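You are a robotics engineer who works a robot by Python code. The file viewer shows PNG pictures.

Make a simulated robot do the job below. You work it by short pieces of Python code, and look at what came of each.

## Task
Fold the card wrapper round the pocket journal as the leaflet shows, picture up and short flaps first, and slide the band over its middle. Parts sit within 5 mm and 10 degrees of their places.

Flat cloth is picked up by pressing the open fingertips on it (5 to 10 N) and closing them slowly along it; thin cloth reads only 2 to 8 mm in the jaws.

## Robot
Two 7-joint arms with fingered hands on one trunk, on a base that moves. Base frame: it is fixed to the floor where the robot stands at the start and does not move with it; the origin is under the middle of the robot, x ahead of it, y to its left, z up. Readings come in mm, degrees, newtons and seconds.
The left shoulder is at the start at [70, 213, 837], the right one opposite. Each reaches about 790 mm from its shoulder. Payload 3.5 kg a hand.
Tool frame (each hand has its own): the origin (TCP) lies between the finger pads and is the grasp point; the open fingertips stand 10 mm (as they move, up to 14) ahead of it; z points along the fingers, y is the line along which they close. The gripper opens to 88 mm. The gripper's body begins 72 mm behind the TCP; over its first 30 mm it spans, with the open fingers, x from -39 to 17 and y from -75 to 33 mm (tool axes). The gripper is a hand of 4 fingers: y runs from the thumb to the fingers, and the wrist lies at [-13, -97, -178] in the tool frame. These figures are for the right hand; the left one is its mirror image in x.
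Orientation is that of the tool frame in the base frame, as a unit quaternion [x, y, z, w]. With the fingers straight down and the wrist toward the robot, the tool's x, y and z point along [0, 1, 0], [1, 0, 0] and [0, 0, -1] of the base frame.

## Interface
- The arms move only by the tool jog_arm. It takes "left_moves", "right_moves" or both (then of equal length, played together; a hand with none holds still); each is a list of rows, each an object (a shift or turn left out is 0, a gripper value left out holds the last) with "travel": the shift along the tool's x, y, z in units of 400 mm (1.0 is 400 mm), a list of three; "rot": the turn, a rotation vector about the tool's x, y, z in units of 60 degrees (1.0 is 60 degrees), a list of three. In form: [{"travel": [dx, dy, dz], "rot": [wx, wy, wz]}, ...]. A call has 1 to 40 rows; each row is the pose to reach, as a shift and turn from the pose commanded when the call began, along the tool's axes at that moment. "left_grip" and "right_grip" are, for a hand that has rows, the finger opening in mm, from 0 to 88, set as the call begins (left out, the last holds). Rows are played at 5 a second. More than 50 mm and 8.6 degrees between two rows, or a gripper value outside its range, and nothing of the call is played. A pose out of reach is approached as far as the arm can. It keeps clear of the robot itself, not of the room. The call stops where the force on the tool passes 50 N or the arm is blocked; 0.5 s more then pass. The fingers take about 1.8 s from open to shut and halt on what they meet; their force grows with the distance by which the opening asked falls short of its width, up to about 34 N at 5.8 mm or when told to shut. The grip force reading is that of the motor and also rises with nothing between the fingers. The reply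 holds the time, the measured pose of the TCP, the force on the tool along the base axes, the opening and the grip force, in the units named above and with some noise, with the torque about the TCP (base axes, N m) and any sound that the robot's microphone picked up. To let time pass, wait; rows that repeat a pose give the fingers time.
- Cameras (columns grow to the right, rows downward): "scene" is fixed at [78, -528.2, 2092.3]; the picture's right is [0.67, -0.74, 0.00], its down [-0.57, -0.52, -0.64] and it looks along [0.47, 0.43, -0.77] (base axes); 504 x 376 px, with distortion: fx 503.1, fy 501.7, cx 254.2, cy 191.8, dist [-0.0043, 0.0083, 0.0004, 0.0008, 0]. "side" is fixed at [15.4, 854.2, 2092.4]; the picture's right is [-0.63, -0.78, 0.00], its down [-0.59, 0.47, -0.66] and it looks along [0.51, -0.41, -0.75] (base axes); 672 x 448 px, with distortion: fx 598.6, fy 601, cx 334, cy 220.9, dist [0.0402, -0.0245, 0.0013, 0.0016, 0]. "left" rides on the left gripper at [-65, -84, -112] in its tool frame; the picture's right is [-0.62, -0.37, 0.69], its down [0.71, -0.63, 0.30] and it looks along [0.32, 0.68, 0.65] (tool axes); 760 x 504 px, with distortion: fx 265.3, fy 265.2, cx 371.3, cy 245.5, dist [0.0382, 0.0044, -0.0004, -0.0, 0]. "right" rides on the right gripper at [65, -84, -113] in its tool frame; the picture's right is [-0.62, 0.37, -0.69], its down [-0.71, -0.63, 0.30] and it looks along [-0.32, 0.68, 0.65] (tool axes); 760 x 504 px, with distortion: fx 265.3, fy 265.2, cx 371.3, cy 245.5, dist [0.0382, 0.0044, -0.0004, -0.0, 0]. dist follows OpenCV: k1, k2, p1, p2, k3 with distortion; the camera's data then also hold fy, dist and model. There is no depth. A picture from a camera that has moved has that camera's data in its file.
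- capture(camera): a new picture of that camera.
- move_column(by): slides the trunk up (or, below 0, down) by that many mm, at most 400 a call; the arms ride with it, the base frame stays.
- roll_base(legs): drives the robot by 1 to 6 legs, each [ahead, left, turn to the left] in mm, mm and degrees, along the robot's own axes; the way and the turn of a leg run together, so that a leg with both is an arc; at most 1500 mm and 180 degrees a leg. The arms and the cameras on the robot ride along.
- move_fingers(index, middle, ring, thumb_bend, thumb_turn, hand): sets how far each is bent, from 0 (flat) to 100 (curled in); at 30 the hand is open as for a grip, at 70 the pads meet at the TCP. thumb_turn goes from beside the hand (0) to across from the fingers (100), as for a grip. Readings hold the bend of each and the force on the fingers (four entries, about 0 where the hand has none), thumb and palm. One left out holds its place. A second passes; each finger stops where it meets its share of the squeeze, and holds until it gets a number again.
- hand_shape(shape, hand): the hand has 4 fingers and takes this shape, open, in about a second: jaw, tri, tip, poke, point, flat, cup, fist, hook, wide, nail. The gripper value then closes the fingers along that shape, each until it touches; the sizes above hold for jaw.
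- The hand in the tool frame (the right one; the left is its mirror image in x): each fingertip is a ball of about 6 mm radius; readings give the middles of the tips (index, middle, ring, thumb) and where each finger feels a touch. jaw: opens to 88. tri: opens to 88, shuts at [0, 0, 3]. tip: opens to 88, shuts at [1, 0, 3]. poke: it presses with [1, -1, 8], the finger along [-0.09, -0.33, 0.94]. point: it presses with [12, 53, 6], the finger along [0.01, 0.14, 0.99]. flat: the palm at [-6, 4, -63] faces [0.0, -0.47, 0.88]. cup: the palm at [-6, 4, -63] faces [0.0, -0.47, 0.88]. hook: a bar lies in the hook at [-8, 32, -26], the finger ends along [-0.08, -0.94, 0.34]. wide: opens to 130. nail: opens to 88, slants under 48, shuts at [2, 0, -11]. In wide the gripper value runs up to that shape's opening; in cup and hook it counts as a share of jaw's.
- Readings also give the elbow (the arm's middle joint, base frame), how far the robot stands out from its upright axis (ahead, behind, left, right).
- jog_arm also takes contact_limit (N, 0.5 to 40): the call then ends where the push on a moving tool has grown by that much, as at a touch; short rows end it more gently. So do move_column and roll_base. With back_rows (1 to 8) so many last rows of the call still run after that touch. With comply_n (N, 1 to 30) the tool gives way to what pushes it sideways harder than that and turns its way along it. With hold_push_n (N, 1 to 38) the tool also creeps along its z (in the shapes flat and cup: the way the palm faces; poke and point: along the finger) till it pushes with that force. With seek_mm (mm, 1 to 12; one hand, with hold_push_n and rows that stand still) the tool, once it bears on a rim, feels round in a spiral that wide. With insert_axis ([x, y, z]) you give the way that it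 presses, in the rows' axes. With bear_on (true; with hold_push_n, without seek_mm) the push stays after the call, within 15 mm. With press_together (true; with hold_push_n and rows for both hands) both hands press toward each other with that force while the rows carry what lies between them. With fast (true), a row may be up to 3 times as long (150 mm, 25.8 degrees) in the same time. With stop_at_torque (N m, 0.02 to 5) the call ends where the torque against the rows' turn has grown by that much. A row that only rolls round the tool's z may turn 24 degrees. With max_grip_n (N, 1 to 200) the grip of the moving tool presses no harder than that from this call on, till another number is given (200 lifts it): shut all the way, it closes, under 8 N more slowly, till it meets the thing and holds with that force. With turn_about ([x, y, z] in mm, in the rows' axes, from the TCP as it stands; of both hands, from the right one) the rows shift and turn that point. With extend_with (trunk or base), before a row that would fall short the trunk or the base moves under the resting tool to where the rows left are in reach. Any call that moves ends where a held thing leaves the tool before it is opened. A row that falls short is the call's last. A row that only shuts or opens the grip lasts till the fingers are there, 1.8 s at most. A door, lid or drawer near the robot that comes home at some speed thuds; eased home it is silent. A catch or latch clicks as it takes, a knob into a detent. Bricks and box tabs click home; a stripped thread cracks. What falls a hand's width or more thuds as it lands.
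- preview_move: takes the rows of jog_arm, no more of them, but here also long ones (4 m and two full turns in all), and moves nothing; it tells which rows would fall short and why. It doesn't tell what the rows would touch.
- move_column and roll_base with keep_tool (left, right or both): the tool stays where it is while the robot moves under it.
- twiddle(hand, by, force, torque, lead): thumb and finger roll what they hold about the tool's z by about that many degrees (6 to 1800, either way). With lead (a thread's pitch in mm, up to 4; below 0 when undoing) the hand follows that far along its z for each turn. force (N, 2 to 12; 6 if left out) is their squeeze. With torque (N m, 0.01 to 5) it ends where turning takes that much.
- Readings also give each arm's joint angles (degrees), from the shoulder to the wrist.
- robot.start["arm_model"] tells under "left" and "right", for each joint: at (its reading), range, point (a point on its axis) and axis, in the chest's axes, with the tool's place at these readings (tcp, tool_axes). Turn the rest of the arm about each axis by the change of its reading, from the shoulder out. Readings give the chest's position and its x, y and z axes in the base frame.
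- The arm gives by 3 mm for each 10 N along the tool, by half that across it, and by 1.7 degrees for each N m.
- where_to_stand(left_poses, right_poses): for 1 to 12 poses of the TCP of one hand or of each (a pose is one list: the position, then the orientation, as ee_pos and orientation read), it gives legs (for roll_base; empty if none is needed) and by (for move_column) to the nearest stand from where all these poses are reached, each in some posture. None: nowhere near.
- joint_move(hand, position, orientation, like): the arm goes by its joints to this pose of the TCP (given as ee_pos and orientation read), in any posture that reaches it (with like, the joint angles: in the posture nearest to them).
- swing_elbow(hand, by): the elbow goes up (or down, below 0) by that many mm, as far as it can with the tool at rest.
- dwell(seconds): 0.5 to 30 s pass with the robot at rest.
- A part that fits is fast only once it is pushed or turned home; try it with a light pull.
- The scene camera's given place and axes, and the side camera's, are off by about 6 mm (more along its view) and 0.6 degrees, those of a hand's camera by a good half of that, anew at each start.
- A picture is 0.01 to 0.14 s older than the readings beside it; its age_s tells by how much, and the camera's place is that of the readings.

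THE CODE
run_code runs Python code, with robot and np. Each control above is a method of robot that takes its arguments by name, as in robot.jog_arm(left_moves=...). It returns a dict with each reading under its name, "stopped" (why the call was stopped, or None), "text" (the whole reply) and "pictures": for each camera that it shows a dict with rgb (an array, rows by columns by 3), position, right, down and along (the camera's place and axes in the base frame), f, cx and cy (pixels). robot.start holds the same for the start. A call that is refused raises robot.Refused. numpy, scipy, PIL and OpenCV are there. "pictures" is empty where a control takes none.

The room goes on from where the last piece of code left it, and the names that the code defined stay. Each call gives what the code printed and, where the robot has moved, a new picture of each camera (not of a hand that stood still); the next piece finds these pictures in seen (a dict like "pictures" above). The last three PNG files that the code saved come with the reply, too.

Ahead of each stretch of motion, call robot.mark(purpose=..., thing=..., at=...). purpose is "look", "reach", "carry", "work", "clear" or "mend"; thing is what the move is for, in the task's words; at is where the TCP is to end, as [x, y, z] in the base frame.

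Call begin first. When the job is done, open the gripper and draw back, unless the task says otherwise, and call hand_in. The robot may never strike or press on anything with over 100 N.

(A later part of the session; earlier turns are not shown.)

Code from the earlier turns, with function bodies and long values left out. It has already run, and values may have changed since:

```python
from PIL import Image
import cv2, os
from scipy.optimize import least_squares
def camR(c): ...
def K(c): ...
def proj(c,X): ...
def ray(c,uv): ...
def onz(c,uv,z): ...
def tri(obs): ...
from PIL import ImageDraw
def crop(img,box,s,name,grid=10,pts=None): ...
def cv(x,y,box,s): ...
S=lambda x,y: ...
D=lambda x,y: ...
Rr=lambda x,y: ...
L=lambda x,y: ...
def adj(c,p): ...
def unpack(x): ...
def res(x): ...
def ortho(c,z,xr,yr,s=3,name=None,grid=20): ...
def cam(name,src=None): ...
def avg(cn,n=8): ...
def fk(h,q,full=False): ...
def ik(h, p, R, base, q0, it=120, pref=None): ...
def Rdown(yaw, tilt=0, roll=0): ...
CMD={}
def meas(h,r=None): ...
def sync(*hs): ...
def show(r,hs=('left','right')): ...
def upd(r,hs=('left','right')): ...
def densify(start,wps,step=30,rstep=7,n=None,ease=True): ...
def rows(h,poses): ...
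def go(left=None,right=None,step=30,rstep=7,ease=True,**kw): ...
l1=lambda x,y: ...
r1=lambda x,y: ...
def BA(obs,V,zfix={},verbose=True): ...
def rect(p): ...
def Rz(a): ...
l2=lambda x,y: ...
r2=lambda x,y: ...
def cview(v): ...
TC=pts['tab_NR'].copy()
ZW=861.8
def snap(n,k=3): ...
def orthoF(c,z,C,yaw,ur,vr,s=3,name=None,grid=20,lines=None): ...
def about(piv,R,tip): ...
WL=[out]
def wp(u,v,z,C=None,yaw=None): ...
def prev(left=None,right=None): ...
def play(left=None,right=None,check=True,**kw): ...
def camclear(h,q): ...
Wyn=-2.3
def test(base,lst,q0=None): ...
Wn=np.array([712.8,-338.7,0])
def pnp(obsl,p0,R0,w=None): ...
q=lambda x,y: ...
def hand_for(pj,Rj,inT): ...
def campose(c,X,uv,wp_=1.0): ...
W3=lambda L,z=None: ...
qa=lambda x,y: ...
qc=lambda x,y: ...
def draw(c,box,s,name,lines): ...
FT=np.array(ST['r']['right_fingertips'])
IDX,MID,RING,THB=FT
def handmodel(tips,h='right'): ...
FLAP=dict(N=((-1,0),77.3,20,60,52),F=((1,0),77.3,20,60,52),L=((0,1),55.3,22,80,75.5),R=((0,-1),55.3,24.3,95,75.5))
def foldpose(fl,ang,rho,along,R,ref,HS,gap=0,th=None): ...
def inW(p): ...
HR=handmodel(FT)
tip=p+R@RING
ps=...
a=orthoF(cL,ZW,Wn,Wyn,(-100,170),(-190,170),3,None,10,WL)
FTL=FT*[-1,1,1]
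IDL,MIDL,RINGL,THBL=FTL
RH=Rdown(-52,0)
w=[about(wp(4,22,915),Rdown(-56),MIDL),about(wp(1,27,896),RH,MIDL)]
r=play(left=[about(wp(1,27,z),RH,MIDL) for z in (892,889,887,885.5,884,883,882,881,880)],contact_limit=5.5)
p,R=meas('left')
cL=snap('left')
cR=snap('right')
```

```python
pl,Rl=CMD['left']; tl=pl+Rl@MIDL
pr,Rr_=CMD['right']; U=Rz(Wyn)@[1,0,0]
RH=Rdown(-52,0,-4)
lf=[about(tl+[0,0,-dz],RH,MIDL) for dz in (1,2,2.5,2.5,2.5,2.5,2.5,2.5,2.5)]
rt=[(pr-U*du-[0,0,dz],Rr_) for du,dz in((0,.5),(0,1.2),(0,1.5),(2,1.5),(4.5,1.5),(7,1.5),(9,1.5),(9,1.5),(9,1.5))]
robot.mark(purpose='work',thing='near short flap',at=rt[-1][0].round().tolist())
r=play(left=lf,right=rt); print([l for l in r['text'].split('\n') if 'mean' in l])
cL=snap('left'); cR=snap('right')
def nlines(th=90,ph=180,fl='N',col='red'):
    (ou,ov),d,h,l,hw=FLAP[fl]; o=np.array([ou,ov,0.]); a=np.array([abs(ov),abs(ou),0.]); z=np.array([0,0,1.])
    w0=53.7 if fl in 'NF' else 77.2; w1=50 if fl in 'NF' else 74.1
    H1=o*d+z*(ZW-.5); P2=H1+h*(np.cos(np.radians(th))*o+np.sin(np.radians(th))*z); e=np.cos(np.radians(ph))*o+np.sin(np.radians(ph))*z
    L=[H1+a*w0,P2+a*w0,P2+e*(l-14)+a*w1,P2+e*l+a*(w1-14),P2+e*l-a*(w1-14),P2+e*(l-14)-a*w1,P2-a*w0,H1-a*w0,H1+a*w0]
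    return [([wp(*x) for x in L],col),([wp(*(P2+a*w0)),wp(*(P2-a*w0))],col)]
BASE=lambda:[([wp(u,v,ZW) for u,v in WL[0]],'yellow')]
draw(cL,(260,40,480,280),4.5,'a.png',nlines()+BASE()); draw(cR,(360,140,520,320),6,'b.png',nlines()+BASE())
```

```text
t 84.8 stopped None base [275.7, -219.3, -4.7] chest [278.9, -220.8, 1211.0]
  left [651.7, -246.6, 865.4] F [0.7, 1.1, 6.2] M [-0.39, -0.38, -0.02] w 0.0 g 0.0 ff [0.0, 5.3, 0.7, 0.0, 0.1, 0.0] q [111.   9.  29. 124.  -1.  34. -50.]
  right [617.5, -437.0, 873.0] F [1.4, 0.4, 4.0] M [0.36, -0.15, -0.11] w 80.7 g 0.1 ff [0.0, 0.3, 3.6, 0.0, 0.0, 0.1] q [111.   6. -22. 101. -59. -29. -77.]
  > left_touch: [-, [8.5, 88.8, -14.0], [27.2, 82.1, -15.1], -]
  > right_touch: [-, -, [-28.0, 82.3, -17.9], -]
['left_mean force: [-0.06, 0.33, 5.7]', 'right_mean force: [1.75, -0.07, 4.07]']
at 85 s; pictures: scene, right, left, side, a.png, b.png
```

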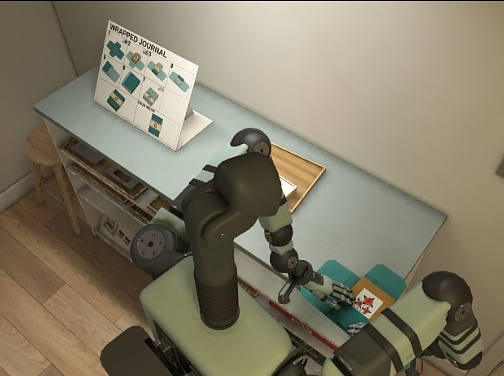

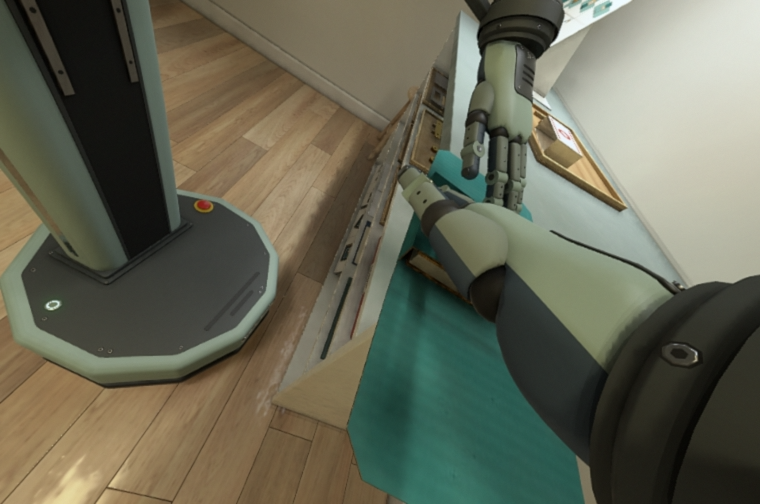

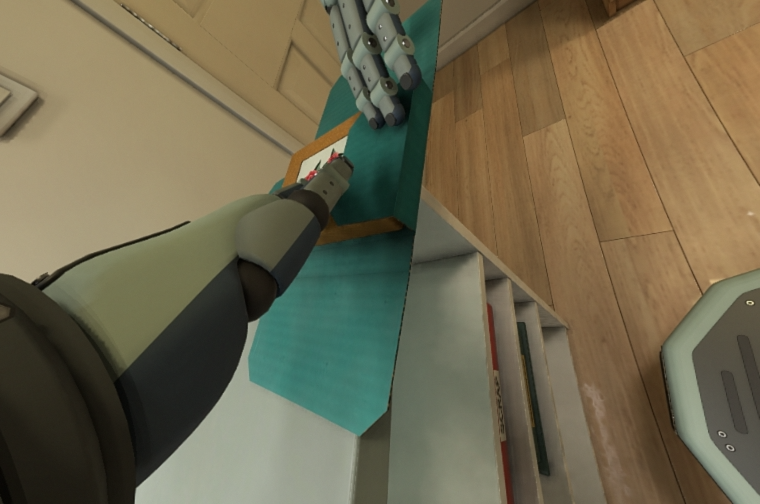

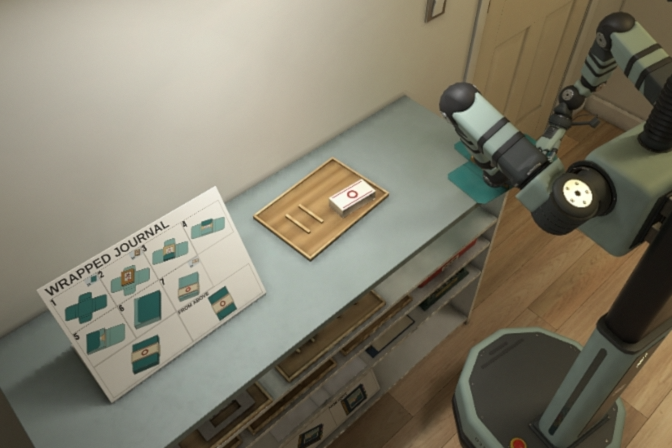

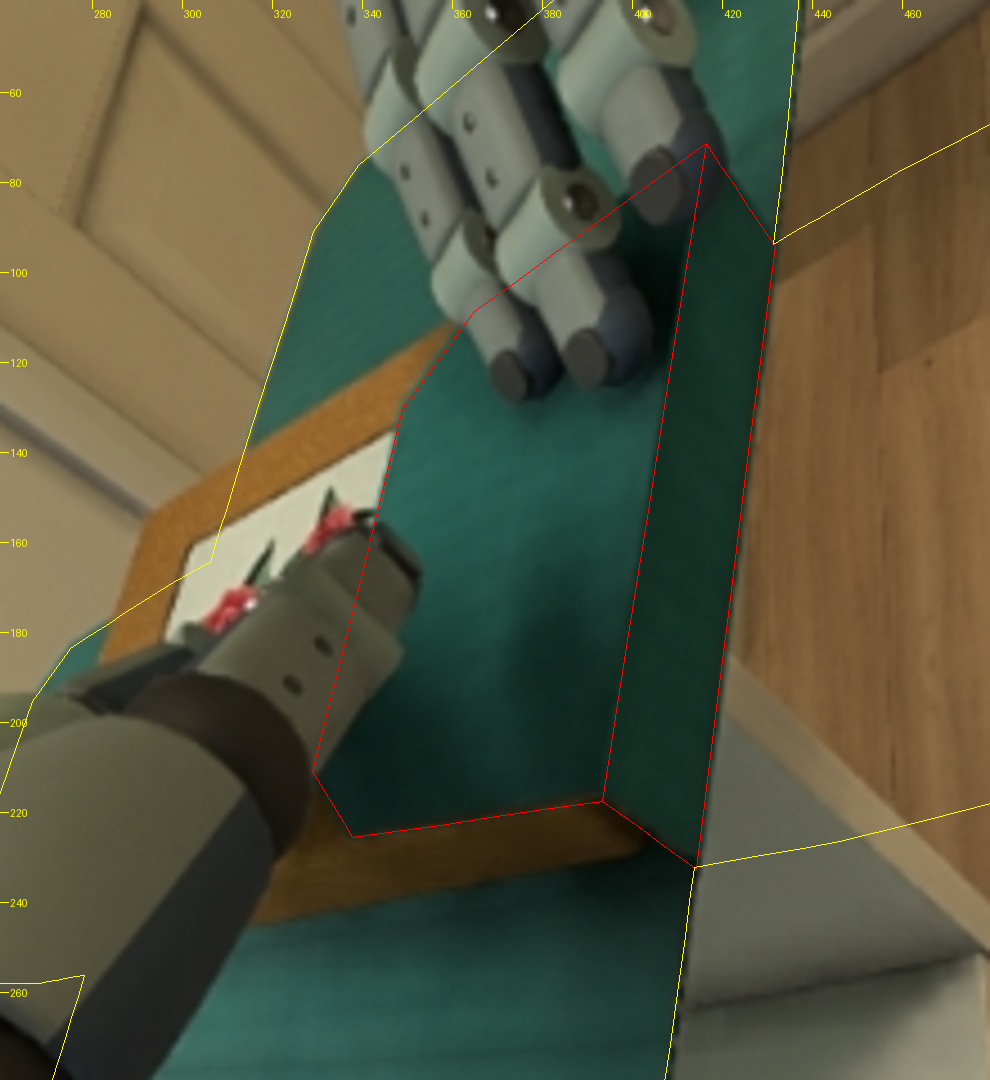

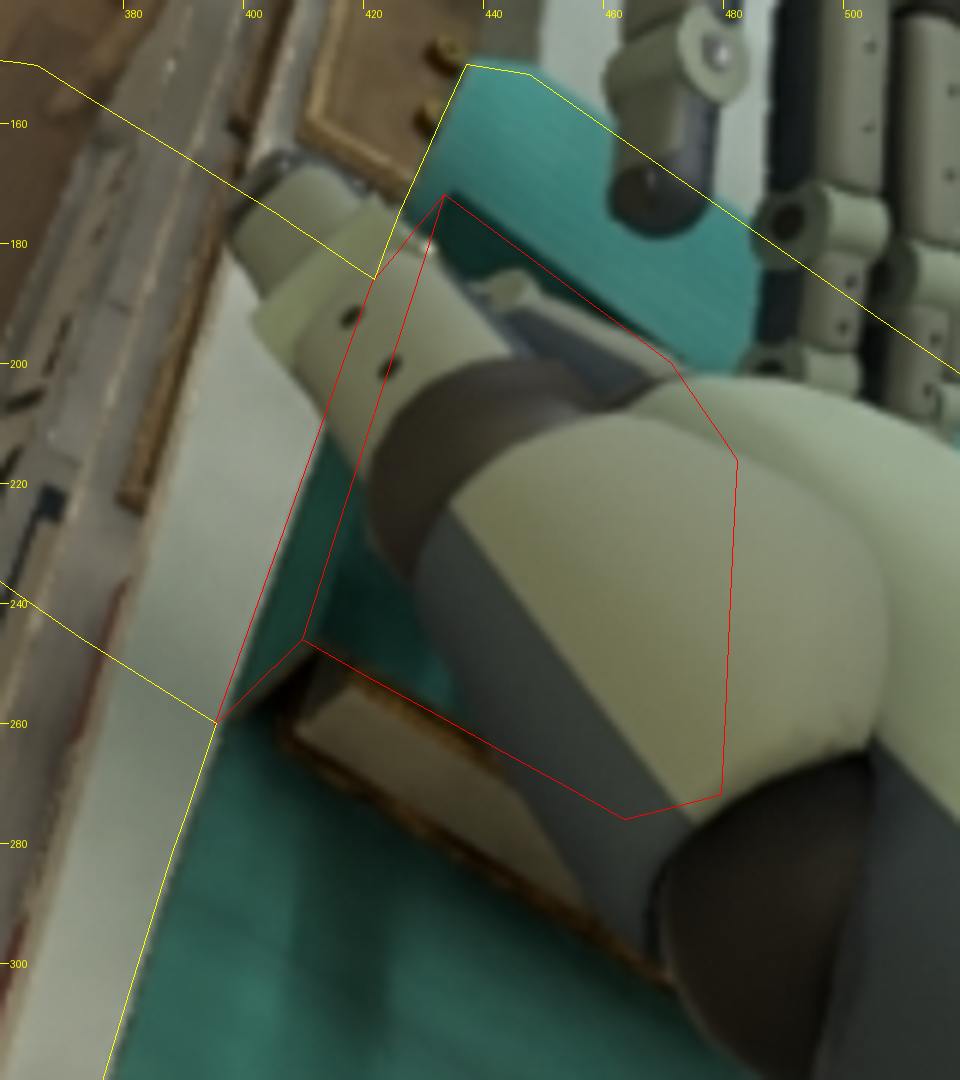

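```python
pr,Rr_=CMD['right']
RF0=Rdown(70,3)
st=foldpose('F',0,33,-44,RF0,IDX,HR,gap=6)
print([inW(st[0]+st[1]@t) for t in FT])
pre=[(pr-U*1.5,Rr_),(pr-U*2.5,Rr_),(pr-U*3+[0,0,4],Rr_),(pr-U*4+[0,0,12],Rr_)]
w=[about(wp(-50,-72,915),Rdown(82,0,12),RING),about(wp(70,-85,905),Rdown(76,0,3),IDX),about(wp(128,-75,872),RF0,IDX),about(wp(130,-64,838),RF0,IDX),st]
app=pre+densify(pre[-1],w,step=24)
robot.mark(purpose='reach',thing='far short flap',at=st[0].round().tolist())
r=play(right=app); print(meas('right')[0]-st[0], r['left_contact_force'],r['left_finger forces'])
cL=snap('left'); cR=snap('right')
draw(cL,(220,20,480,300),4,'a.png',nlines()+BASE()); draw(cR,(280,20,620,340),3,'b.png',nlines()+BASE())
```

```text
[array([130.3, -44. , 841. ]), array([150.9, -41.2, 835.6]), array([166.4, -54.7, 839.4]), array([ 96.2, -69.4, 857.9])]
t 89.7 stopped None base [275.7, -219.3, -4.7] chest [279.2, -220.9, 1211.5]
  right [824.3, -468.3, 815.7] F [0.1, -0.2, 0.4] M [0.03, 0.01, 0.0] w 80.7 g 0.1 ff [0.0, 0.1, 0.1, 0.0, 0.1, 0.0] q [ 90.  16.  -3.  51. -51. -28. -61.]
  > left_touch: [[-10.4, 79.7, -16.1], [9.5, 88.4, -12.5], -, -]
[ 0.9 -1.7  0.6] [-0.7, -0.3, 5.6] [0.4, 6.3, 0.0, 0.0, 0.0, 0.0]
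at 90 s; pictures: scene, right, left, side, a.png, b.png
```

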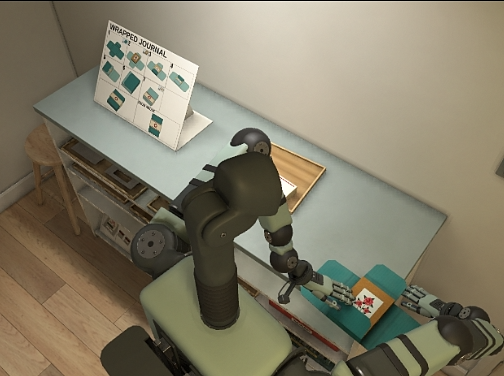

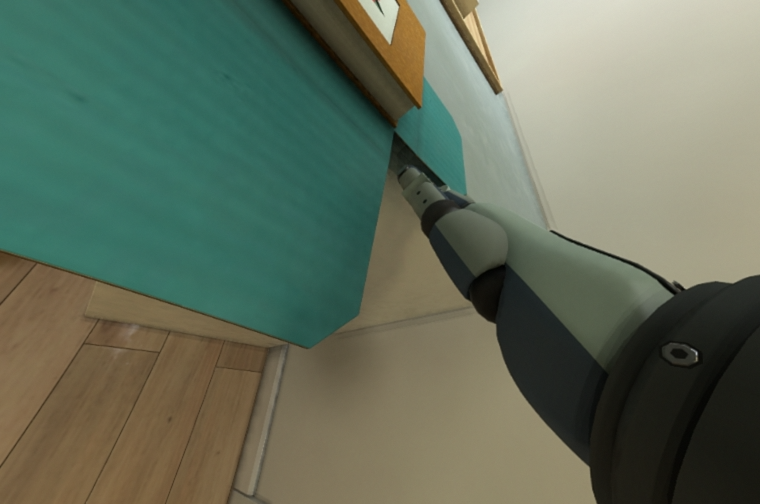

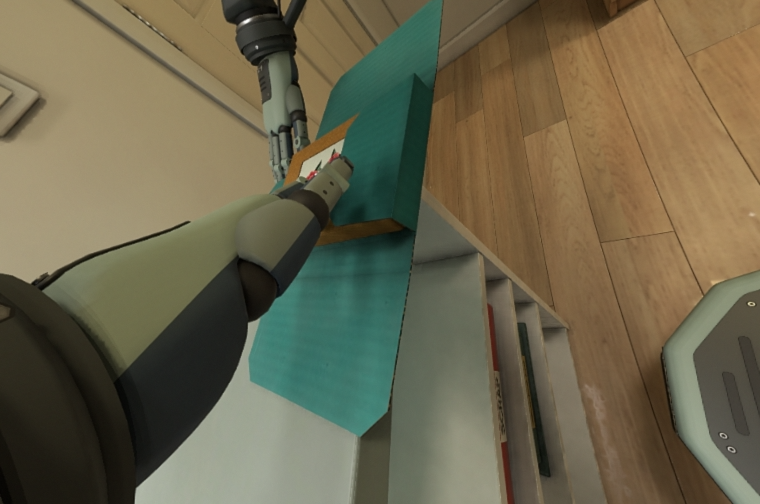

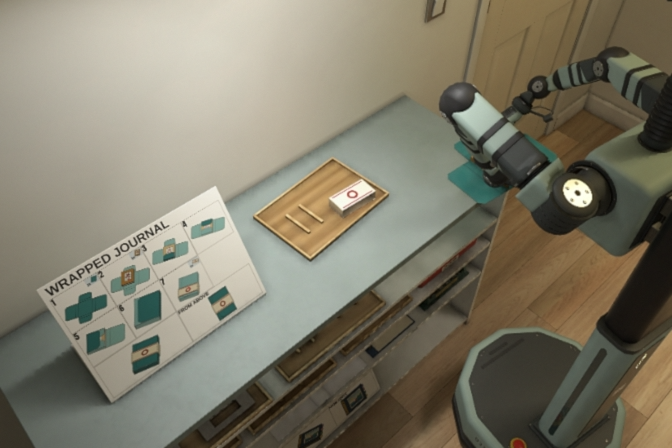

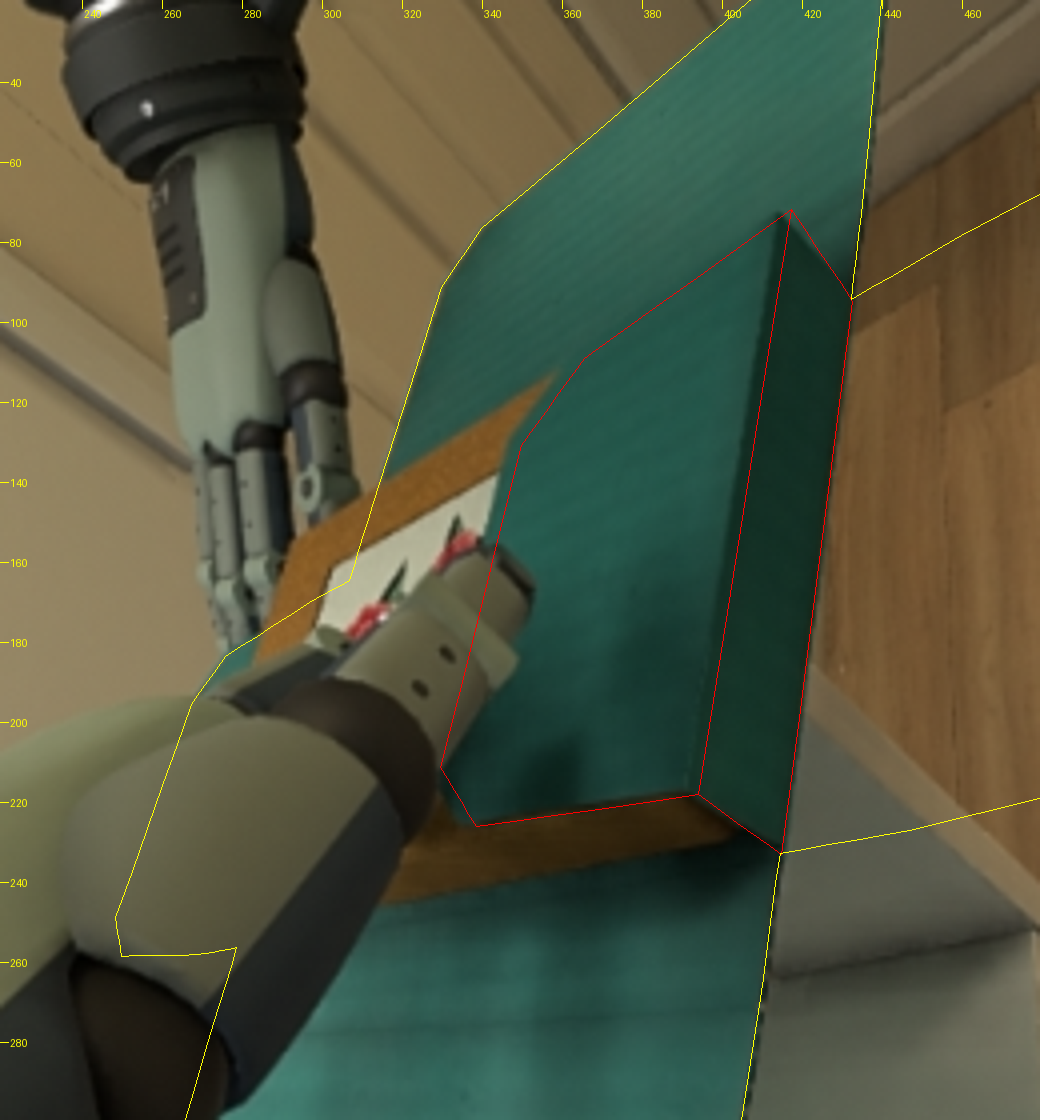

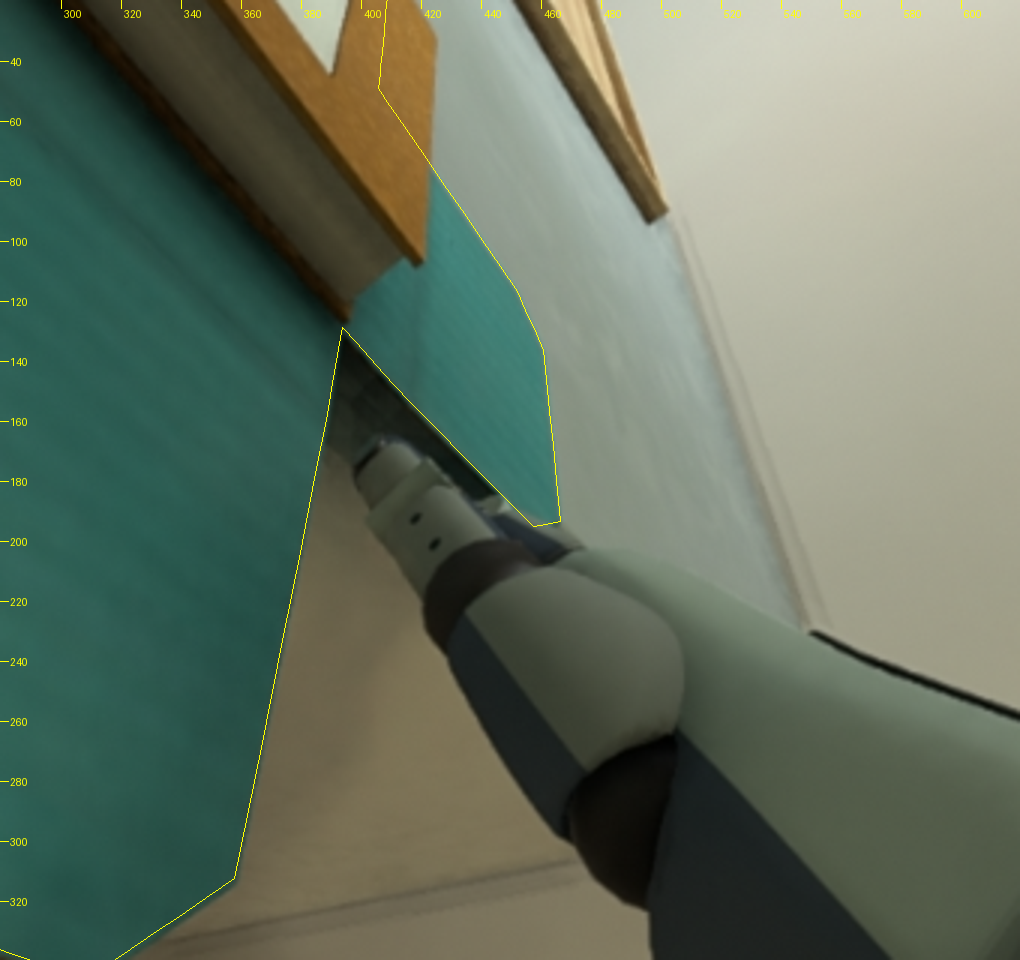

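```python
sched=[(0,33,-44,70,3),(7,33,-44,70,3),(15,33,-44,70,3),(26,33,-42,72,3),(38,33,-40,75,2),(50,33,-38,78,1),(63,33,-37,80,0),(76,33,-36,82,0),(90,33,-35,82,0),(104,34,-35,82,0),(118,35,-35,82,0),(131,37,-35,80,0),(143,39,-35,78,0),(153,42,-35,76,0),(162,46,-34,74,0),(169,50,-32,72,0)]
arc=[foldpose('F',a,rho,al,Rdown(yw,tl),IDX,HR) for a,rho,al,yw,tl in sched]
for s_,(p,R) in zip(sched,arc): print(s_[0],inW(p+R@IDX),inW(p+R@MID),inW(p+R@THB))
robot.mark(purpose='work',thing='far short flap',at=arc[-1][0].round().tolist())
r=play(right=arc,contact_limit=7); print(meas('right')[0]-arc[-1][0], r['left_contact_force'],r['left_finger forces'])
cL=snap('left'); cR=snap('right')
draw(cL,(220,20,480,300),4,'a.png',nlines()+nlines(90,169,'F')+BASE()); draw(cR,(280,60,560,340),3.5,'b.png',nlines()+nlines(90,169,'F')+BASE())
```

```text
0 [130.3 -44.  847. ] [150.9 -41.2 841.6] [ 96.2 -69.4 863.9]
7 [131.7 -44.  853.2] [152.3 -41.2 847.8] [ 97.6 -69.4 870.1]
15 [132.4 -44.  860.5] [153.  -41.2 855.2] [ 98.2 -69.4 877.5]
26 [132.1 -42.  869.9] [152.6 -38.5 864.5] [ 98.9 -68.5 886.8]
38 [129.5 -40.  880.5] [149.8 -35.6 875. ] [ 97.8 -67.9 898. ]
50 [124.2 -38.  891.2] [144.1 -32.6 885.5] [ 94.  -67.3 909.3]
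63 [114.5 -37.  901.8] [134.3 -31.  896. ] [ 85.5 -67.  920.5]
76 [101.6 -36.  909.9] [121.2 -29.3 904.1] [ 73.6 -67.  928.6]
90 [ 86.1 -35.  914.3] [105.7 -28.3 908.5] [ 58.1 -66.  933. ]
104 [ 75.7 -35.  915.9] [ 95.2 -28.3 910.1] [ 47.7 -66.  934.6]
118 [ 66.9 -35.  915.4] [ 86.4 -28.3 909.6] [ 38.9 -66.  934.1]
131 [ 58.2 -35.  913.7] [ 77.9 -29.  907.9] [ 29.1 -65.  932.4]
143 [ 50.2 -35.  910.2] [ 70.2 -29.7 904.4] [ 20.1 -63.9 928.9]
153 [ 43.  -35.  906.4] [ 63.1 -30.4 900.6] [ 11.9 -62.9 925.1]
162 [ 35.7 -34.  902. ] [ 56.  -30.1 896.2] [  3.6 -60.8 920.7]
169 [ 29.9 -32.  899.3] [ 50.3 -28.8 893.5] [ -3.1 -57.6 918. ]
t 97.2 stopped None base [275.7, -219.3, -4.7] chest [279.0, -220.8, 1211.5]
  right [725.2, -453.4, 879.6] F [0.2, 1.0, 1.4] M [0.09, 0.0, 0.01] w 0.0 g 0.1 ff [0.4, 0.4, 0.1, 0.0, 0.0, 0.0] q [114.   6. -20.  96. -55. -12. -76.]
  > left_touch: [[-9.0, 80.5, -14.9], [9.1, 89.0, -14.5], [27.9, 81.5, -15.3], -]
  > right_touch: [[11.1, 81.7, -17.2], -, -, -]
[-0.7 -1.1  1.9] [-0.4, 0.8, 6.4] [0.2, 4.8, 0.4, 0.0, 0.0, 0.0]
at 97 s; pictures: scene, right, side, a.png, b.png
```

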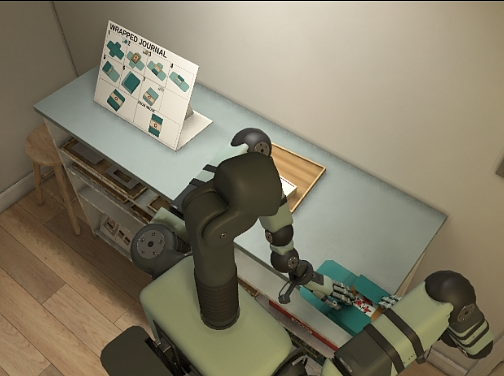

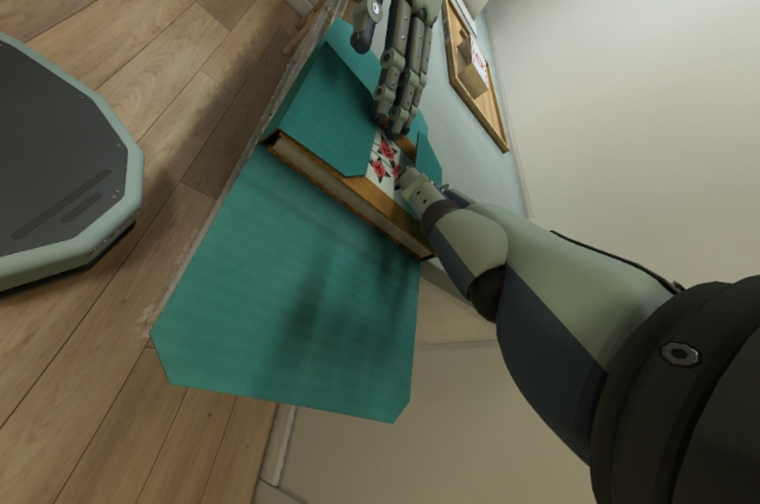

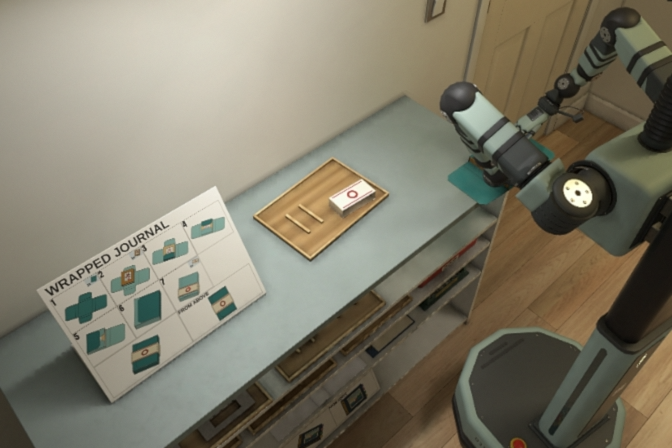

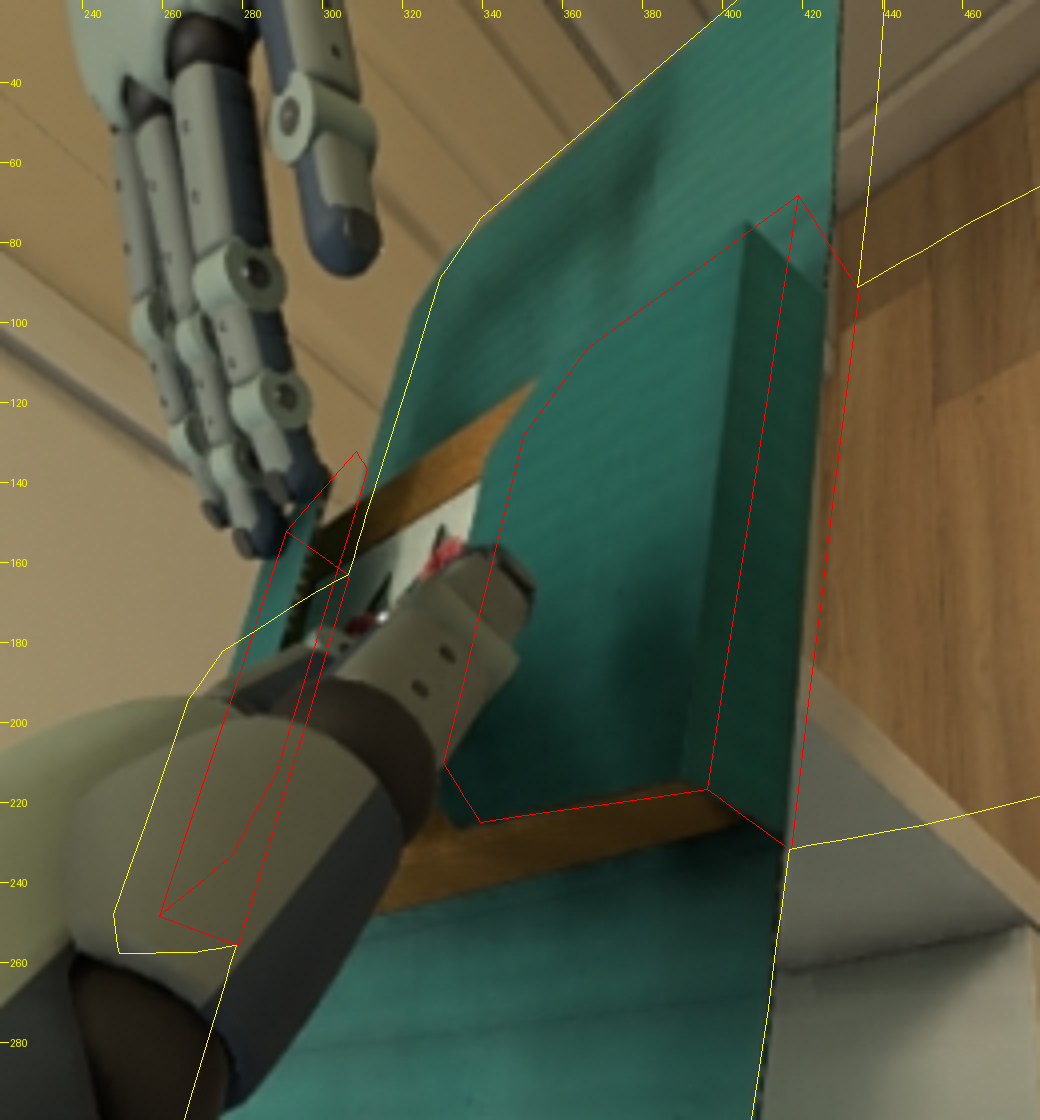

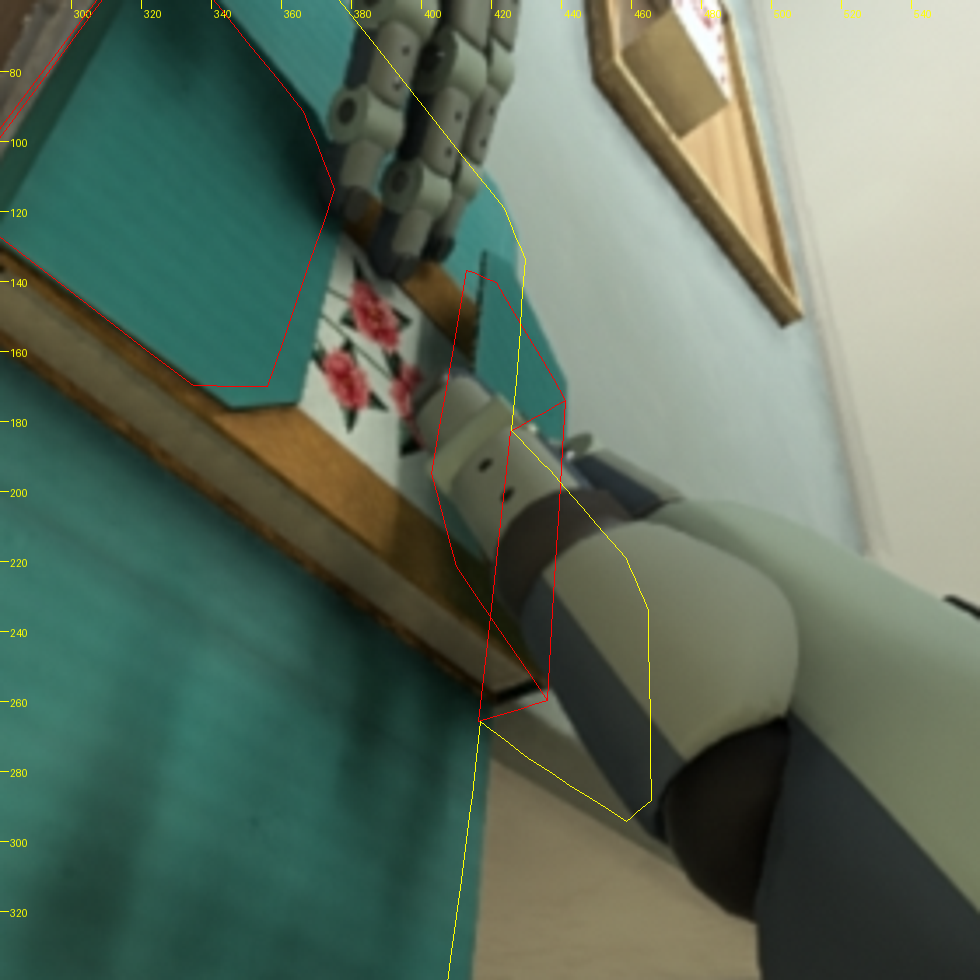

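```python
def edgefit(camlist,segs,x0,verbose=True):
    # fit planar pose (x,y,yaw) to colour edges along given wrapper-frame segments [(cam idx,(u0,v0,z),(u1,v1,z))]
    x=np.array(x0,float)
    from scipy.ndimage import map_coordinates,gaussian_filter1d
    for it,rng in enumerate((9,4,2.5)):
        ob=[]
        for ci,a,b in segs:
            c=camlist[ci]; img=c['rgb'].astype(float); g=(img[...,1]+img[...,2])/2-img[...,0]; g=g/(img.mean(2)+20)
            a=np.array(a,float);b=np.array(b,float);d=(b-a)/np.linalg.norm(b-a);n=np.array([-d[1],d[0],0])
            for t in np.linspace(.05,.95,10):
                P0=a+(b-a)*t; s=np.arange(-rng,rng,.1)
                X=(P0+s[:,None]*n)@Rz(x[2]).T+[x[0],x[1],0]; uv=proj(c,X)
                if uv.min()<1 or uv[:,0].max()>img.shape[1]-2 or uv[:,1].max()>img.shape[0]-2: continue
                pr=np.abs(gaussian_filter1d(map_coordinates(g,[uv[:,1],uv[:,0]],order=1),4,order=1)); i=pr.argmax()
                if 2<i<len(s)-3: ob.append((X[i],P0,n,ci))
        f=lambda y:np.array([((Rz(-y[2])@(X-[y[0],y[1],0]))-P0)@n for X,P0,n,ci in ob])
        s_=least_squares(f,x,loss='soft_l1',f_scale=.4); x=s_.x
    if verbose: print('pose',x.round(2).tolist(),'n',len(ob),'med res',np.median(np.abs(s_.fun)).round(2))
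    return x
Z=ZW
segR=[((-77,-82,Z),(-74,-158,Z)),((-58,-174.5,Z),(58,-174.5,Z)),((77,-82,Z),(74,-158,Z))]
segL=[((-77,80,Z),(-74.2,141,Z)),((-58,157.5,Z),(58,157.5,Z))]
xr=edgefit([cR],[(0,*s) for s in segR],[*Wn[:2],Wyn+3])
xl=edgefit([cL],[(0,*s) for s in segL+[((-77,-60,Z),(-75,-130,Z))]],[*Wn[:2],Wyn+3])
Wn=np.array([*xr[:2],0]); Wyn=xr[2]
draw(cL,(220,20,480,460),2.7,'a.png',nlines()+nlines(90,165,'F')+BASE()); draw(cR,(140,0,500,440),2.8,'b.png',nlines()+nlines(90,165,'F')+BASE())
print('table corner',inW(TC))
```

```text
pose [714.1, -336.52, 0.62] n 30 med res 0.2
pose [716.36, -337.12, 0.42] n 30 med res 0.11
table corner [-38.6 -49.7 861.7]
at 97 s; pictures: a.png, b.png
```

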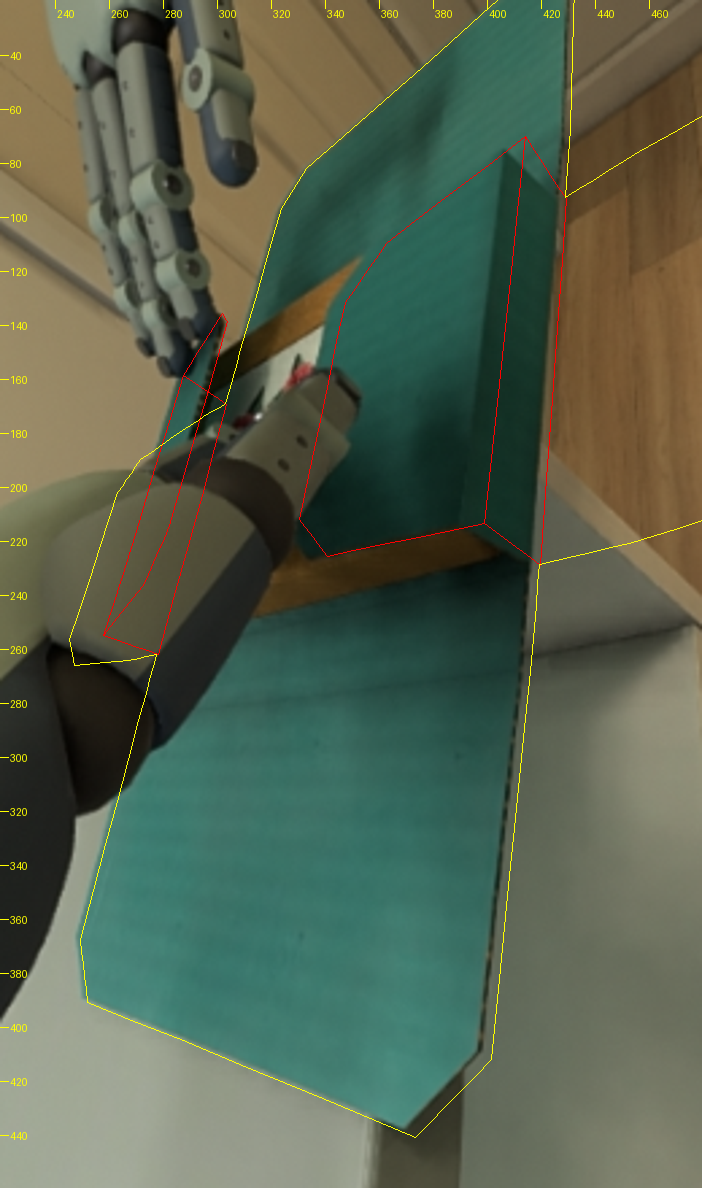

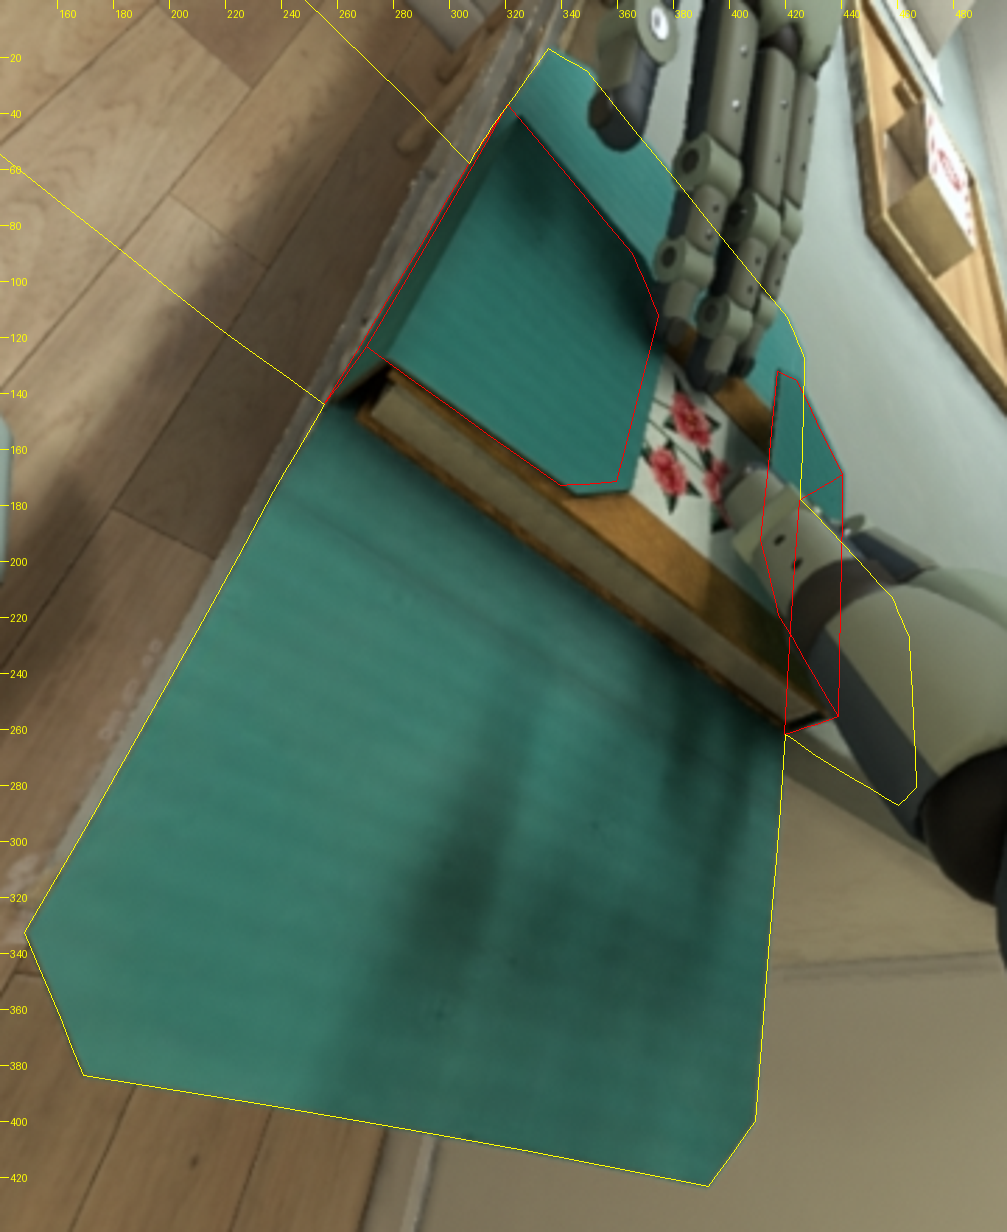

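```python
def setW(x):
    global Wn,Wyn
    Wn=np.array([x[0],x[1],0.]); Wyn=float(x[2])
def planeview(c,origin,ex,ey,xr_,yr_,s,name,lines=()):
    # picture of the plane origin + x*ex + y*ey, given in the wrapper frame
    xs=np.arange(xr_[0],xr_[1],1/s); ys=np.arange(yr_[1],yr_[0],-1/s); X,Y=np.meshgrid(xs,ys)
    Pw=(np.array(origin,float)+X.ravel()[:,None]*np.array(ex)+Y.ravel()[:,None]*np.array(ey))@Rz(Wyn).T+np.r_[Wn[:2],0]
    Yc=(Pw-c['position'])@camR(c).T; xn=Yc[:,0]/Yc[:,2];yn=Yc[:,1]/Yc[:,2];r2=xn*xn+yn*yn;k1,k2,p1,p2,k3=c['dist'];f=1+k1*r2+k2*r2*r2
    u=c['f']*(xn*f+2*p1*xn*yn+p2*(r2+2*xn*xn))+c['cx'];v=c['fy']*(yn*f+p1*(r2+2*yn*yn)+2*p2*xn*yn)+c['cy']
    im=cv2.remap(np.ascontiguousarray(c['rgb']),u.reshape(X.shape).astype('f4'),v.reshape(X.shape).astype('f4'),cv2.INTER_CUBIC)
    im=(255*(im/255.)**.6).astype('u1'); im=Image.fromarray(im); d=ImageDraw.Draw(im,'RGBA')
    for x in range(int(np.ceil(xr_[0]/10))*10,int(xr_[1]),10): r=(x-xr_[0])*s; d.line([r,0,r,im.height],fill=(255,255,0,50)); d.text((r+2,2),str(x),fill='yellow')
    for y in range(int(np.ceil(yr_[0]/10))*10,int(yr_[1]),10): r=(yr_[1]-y)*s; d.line([0,r,im.width,r],fill=(255,255,0,50)); d.text((2,r-10),str(y),fill='yellow')
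    for ln in lines: d.line([((x-xr_[0])*s,(yr_[1]-y)*s) for x,y in ln],fill=(255,0,0,170))
    if name: im.save(name)
    return im
def stack(ims,name):
    im=Image.new('RGB',(max(i.width for i in ims),sum(i.height for i in ims))); y=0
    for i in ims: im.paste(i,(0,y)); y+=i.height
    im.save(name)
SIDE=[[(-17.3,20),(-77.3,20),(-77.3,0),(77.3,0),(77.3,20),(17.3,20)]]
setW(xr); a=planeview(cR,(0,-53.7,ZW-.5),(1,0,0),(0,0,1),(-95,95),(-8,40),7.5,None,SIDE)
setW(xl); b=planeview(cL,(0,53.7,ZW-.5),(1,0,0),(0,0,1),(-95,95),(-8,40),7.5,None,SIDE)
stack([a,b],'a.png')
```

```text
at 97 s; pictures: a.png
```

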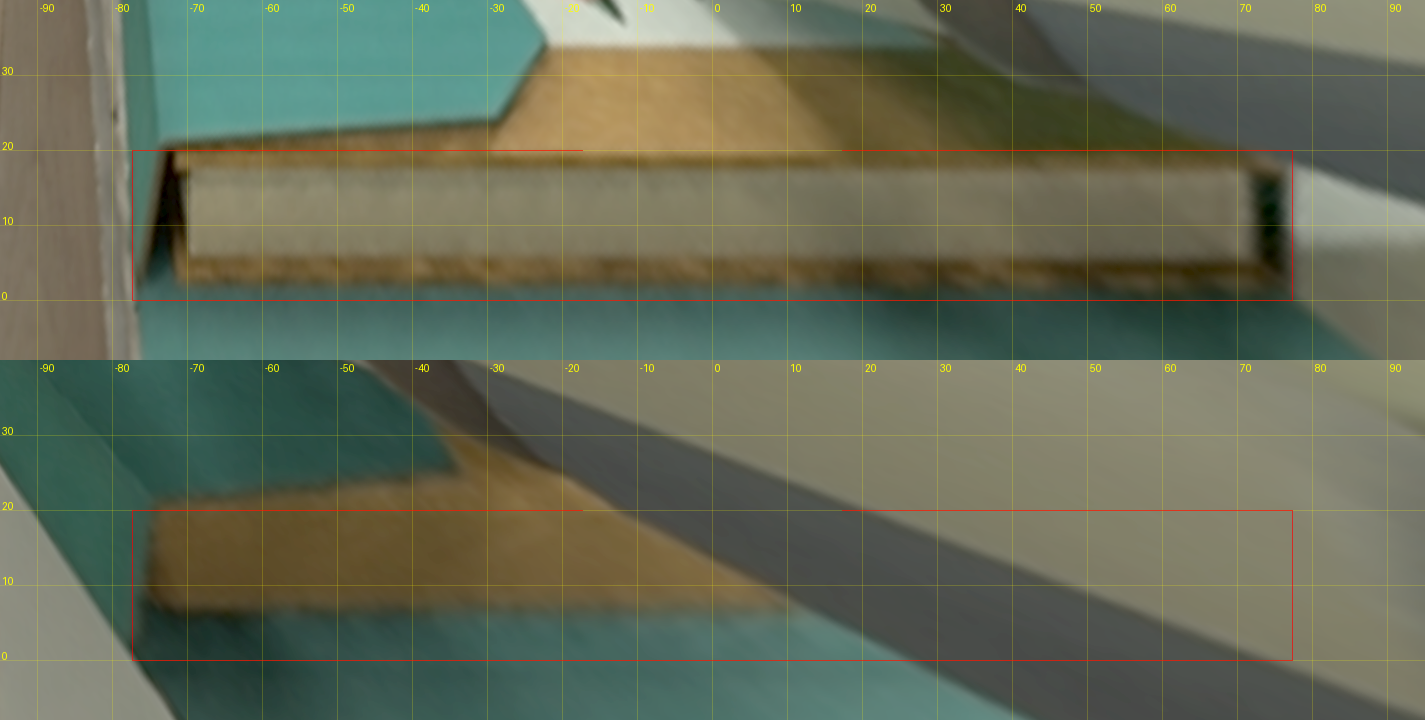

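```python
setW(xr); sync('right'); p,R=CMD['right']; print(inW(p+R@MID))
RG=Rdown(70,0,8)
ps=[about(wp(u,v,z),Rdown(70+dy,0,ro),MID) for u,v,z,ro,dy in((44,-28,893,2,1.5),(38,-23,891,4,1),(33,-18,889.5,6,.5),(30,-15,888,8,0),(29,-14,886.5,8,0),(29,-14,885,8,0),(29,-14,883.5,8,0),(29,-14,882,8,0),(29,-14,880.8,8,0),(29,-14,879.8,8,0))]
robot.mark(purpose='work',thing='far short flap',at=ps[-2][0].round().tolist())
r=play(right=ps,contact_limit=6); p,R=meas('right'); print([inW(p+R@np.array(t)) for t in r['right_fingertips']])
cL=snap('left'); cR=snap('right')
xr=edgefit([cR],[(0,*s) for s in segR],xr); setW(xr)
a=planeview(cR,(0,-53.7,ZW-.5),(1,0,0),(0,0,1),(-95,95),(-8,40),7.5,'a.png',SIDE)
draw(cR,(180,0,500,330),3.3,'b.png',nlines()+nlines(90,180,'F'))
```

```text
[ 46.8 -34.7 895.7]
t 100.5 stopped stopped in row 10 (right hand): the force on the tool changed by as much as was asked; the commanded pose now lies on the row's line, as far along as the tool got base [275.7, -219.4, -4.7] chest [278.8, -220.8, 1211.4]
  right [703.8, -430.9, 869.1] F [-0.1, 0.0, 2.6] M [0.24, -0.13, -0.01] w 0.0 g 0.1 ff [0.1, 2.9, 0.5, 0.1, 0.0, 0.0] q [112.   6. -18.  96. -54. -14. -70.]
  > left_touch: [[-8.6, 79.0, -13.4], [9.3, 86.4, -9.1], -, -]
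  > right_touch: [-, [-9.2, 89.3, -12.9], [-29.8, 83.1, -16.5], -]
[array([ 10.9, -16.5, 892.1]), array([ 30. , -15.8, 886.5]), array([ 46.8, -27.6, 887. ]), array([-21.8, -39.9, 914.5])]
pose [713.76, -323.87, 0.6] n 30 med res 0.19
at 100 s; pictures: scene, right, left, side, a.png, b.png
```

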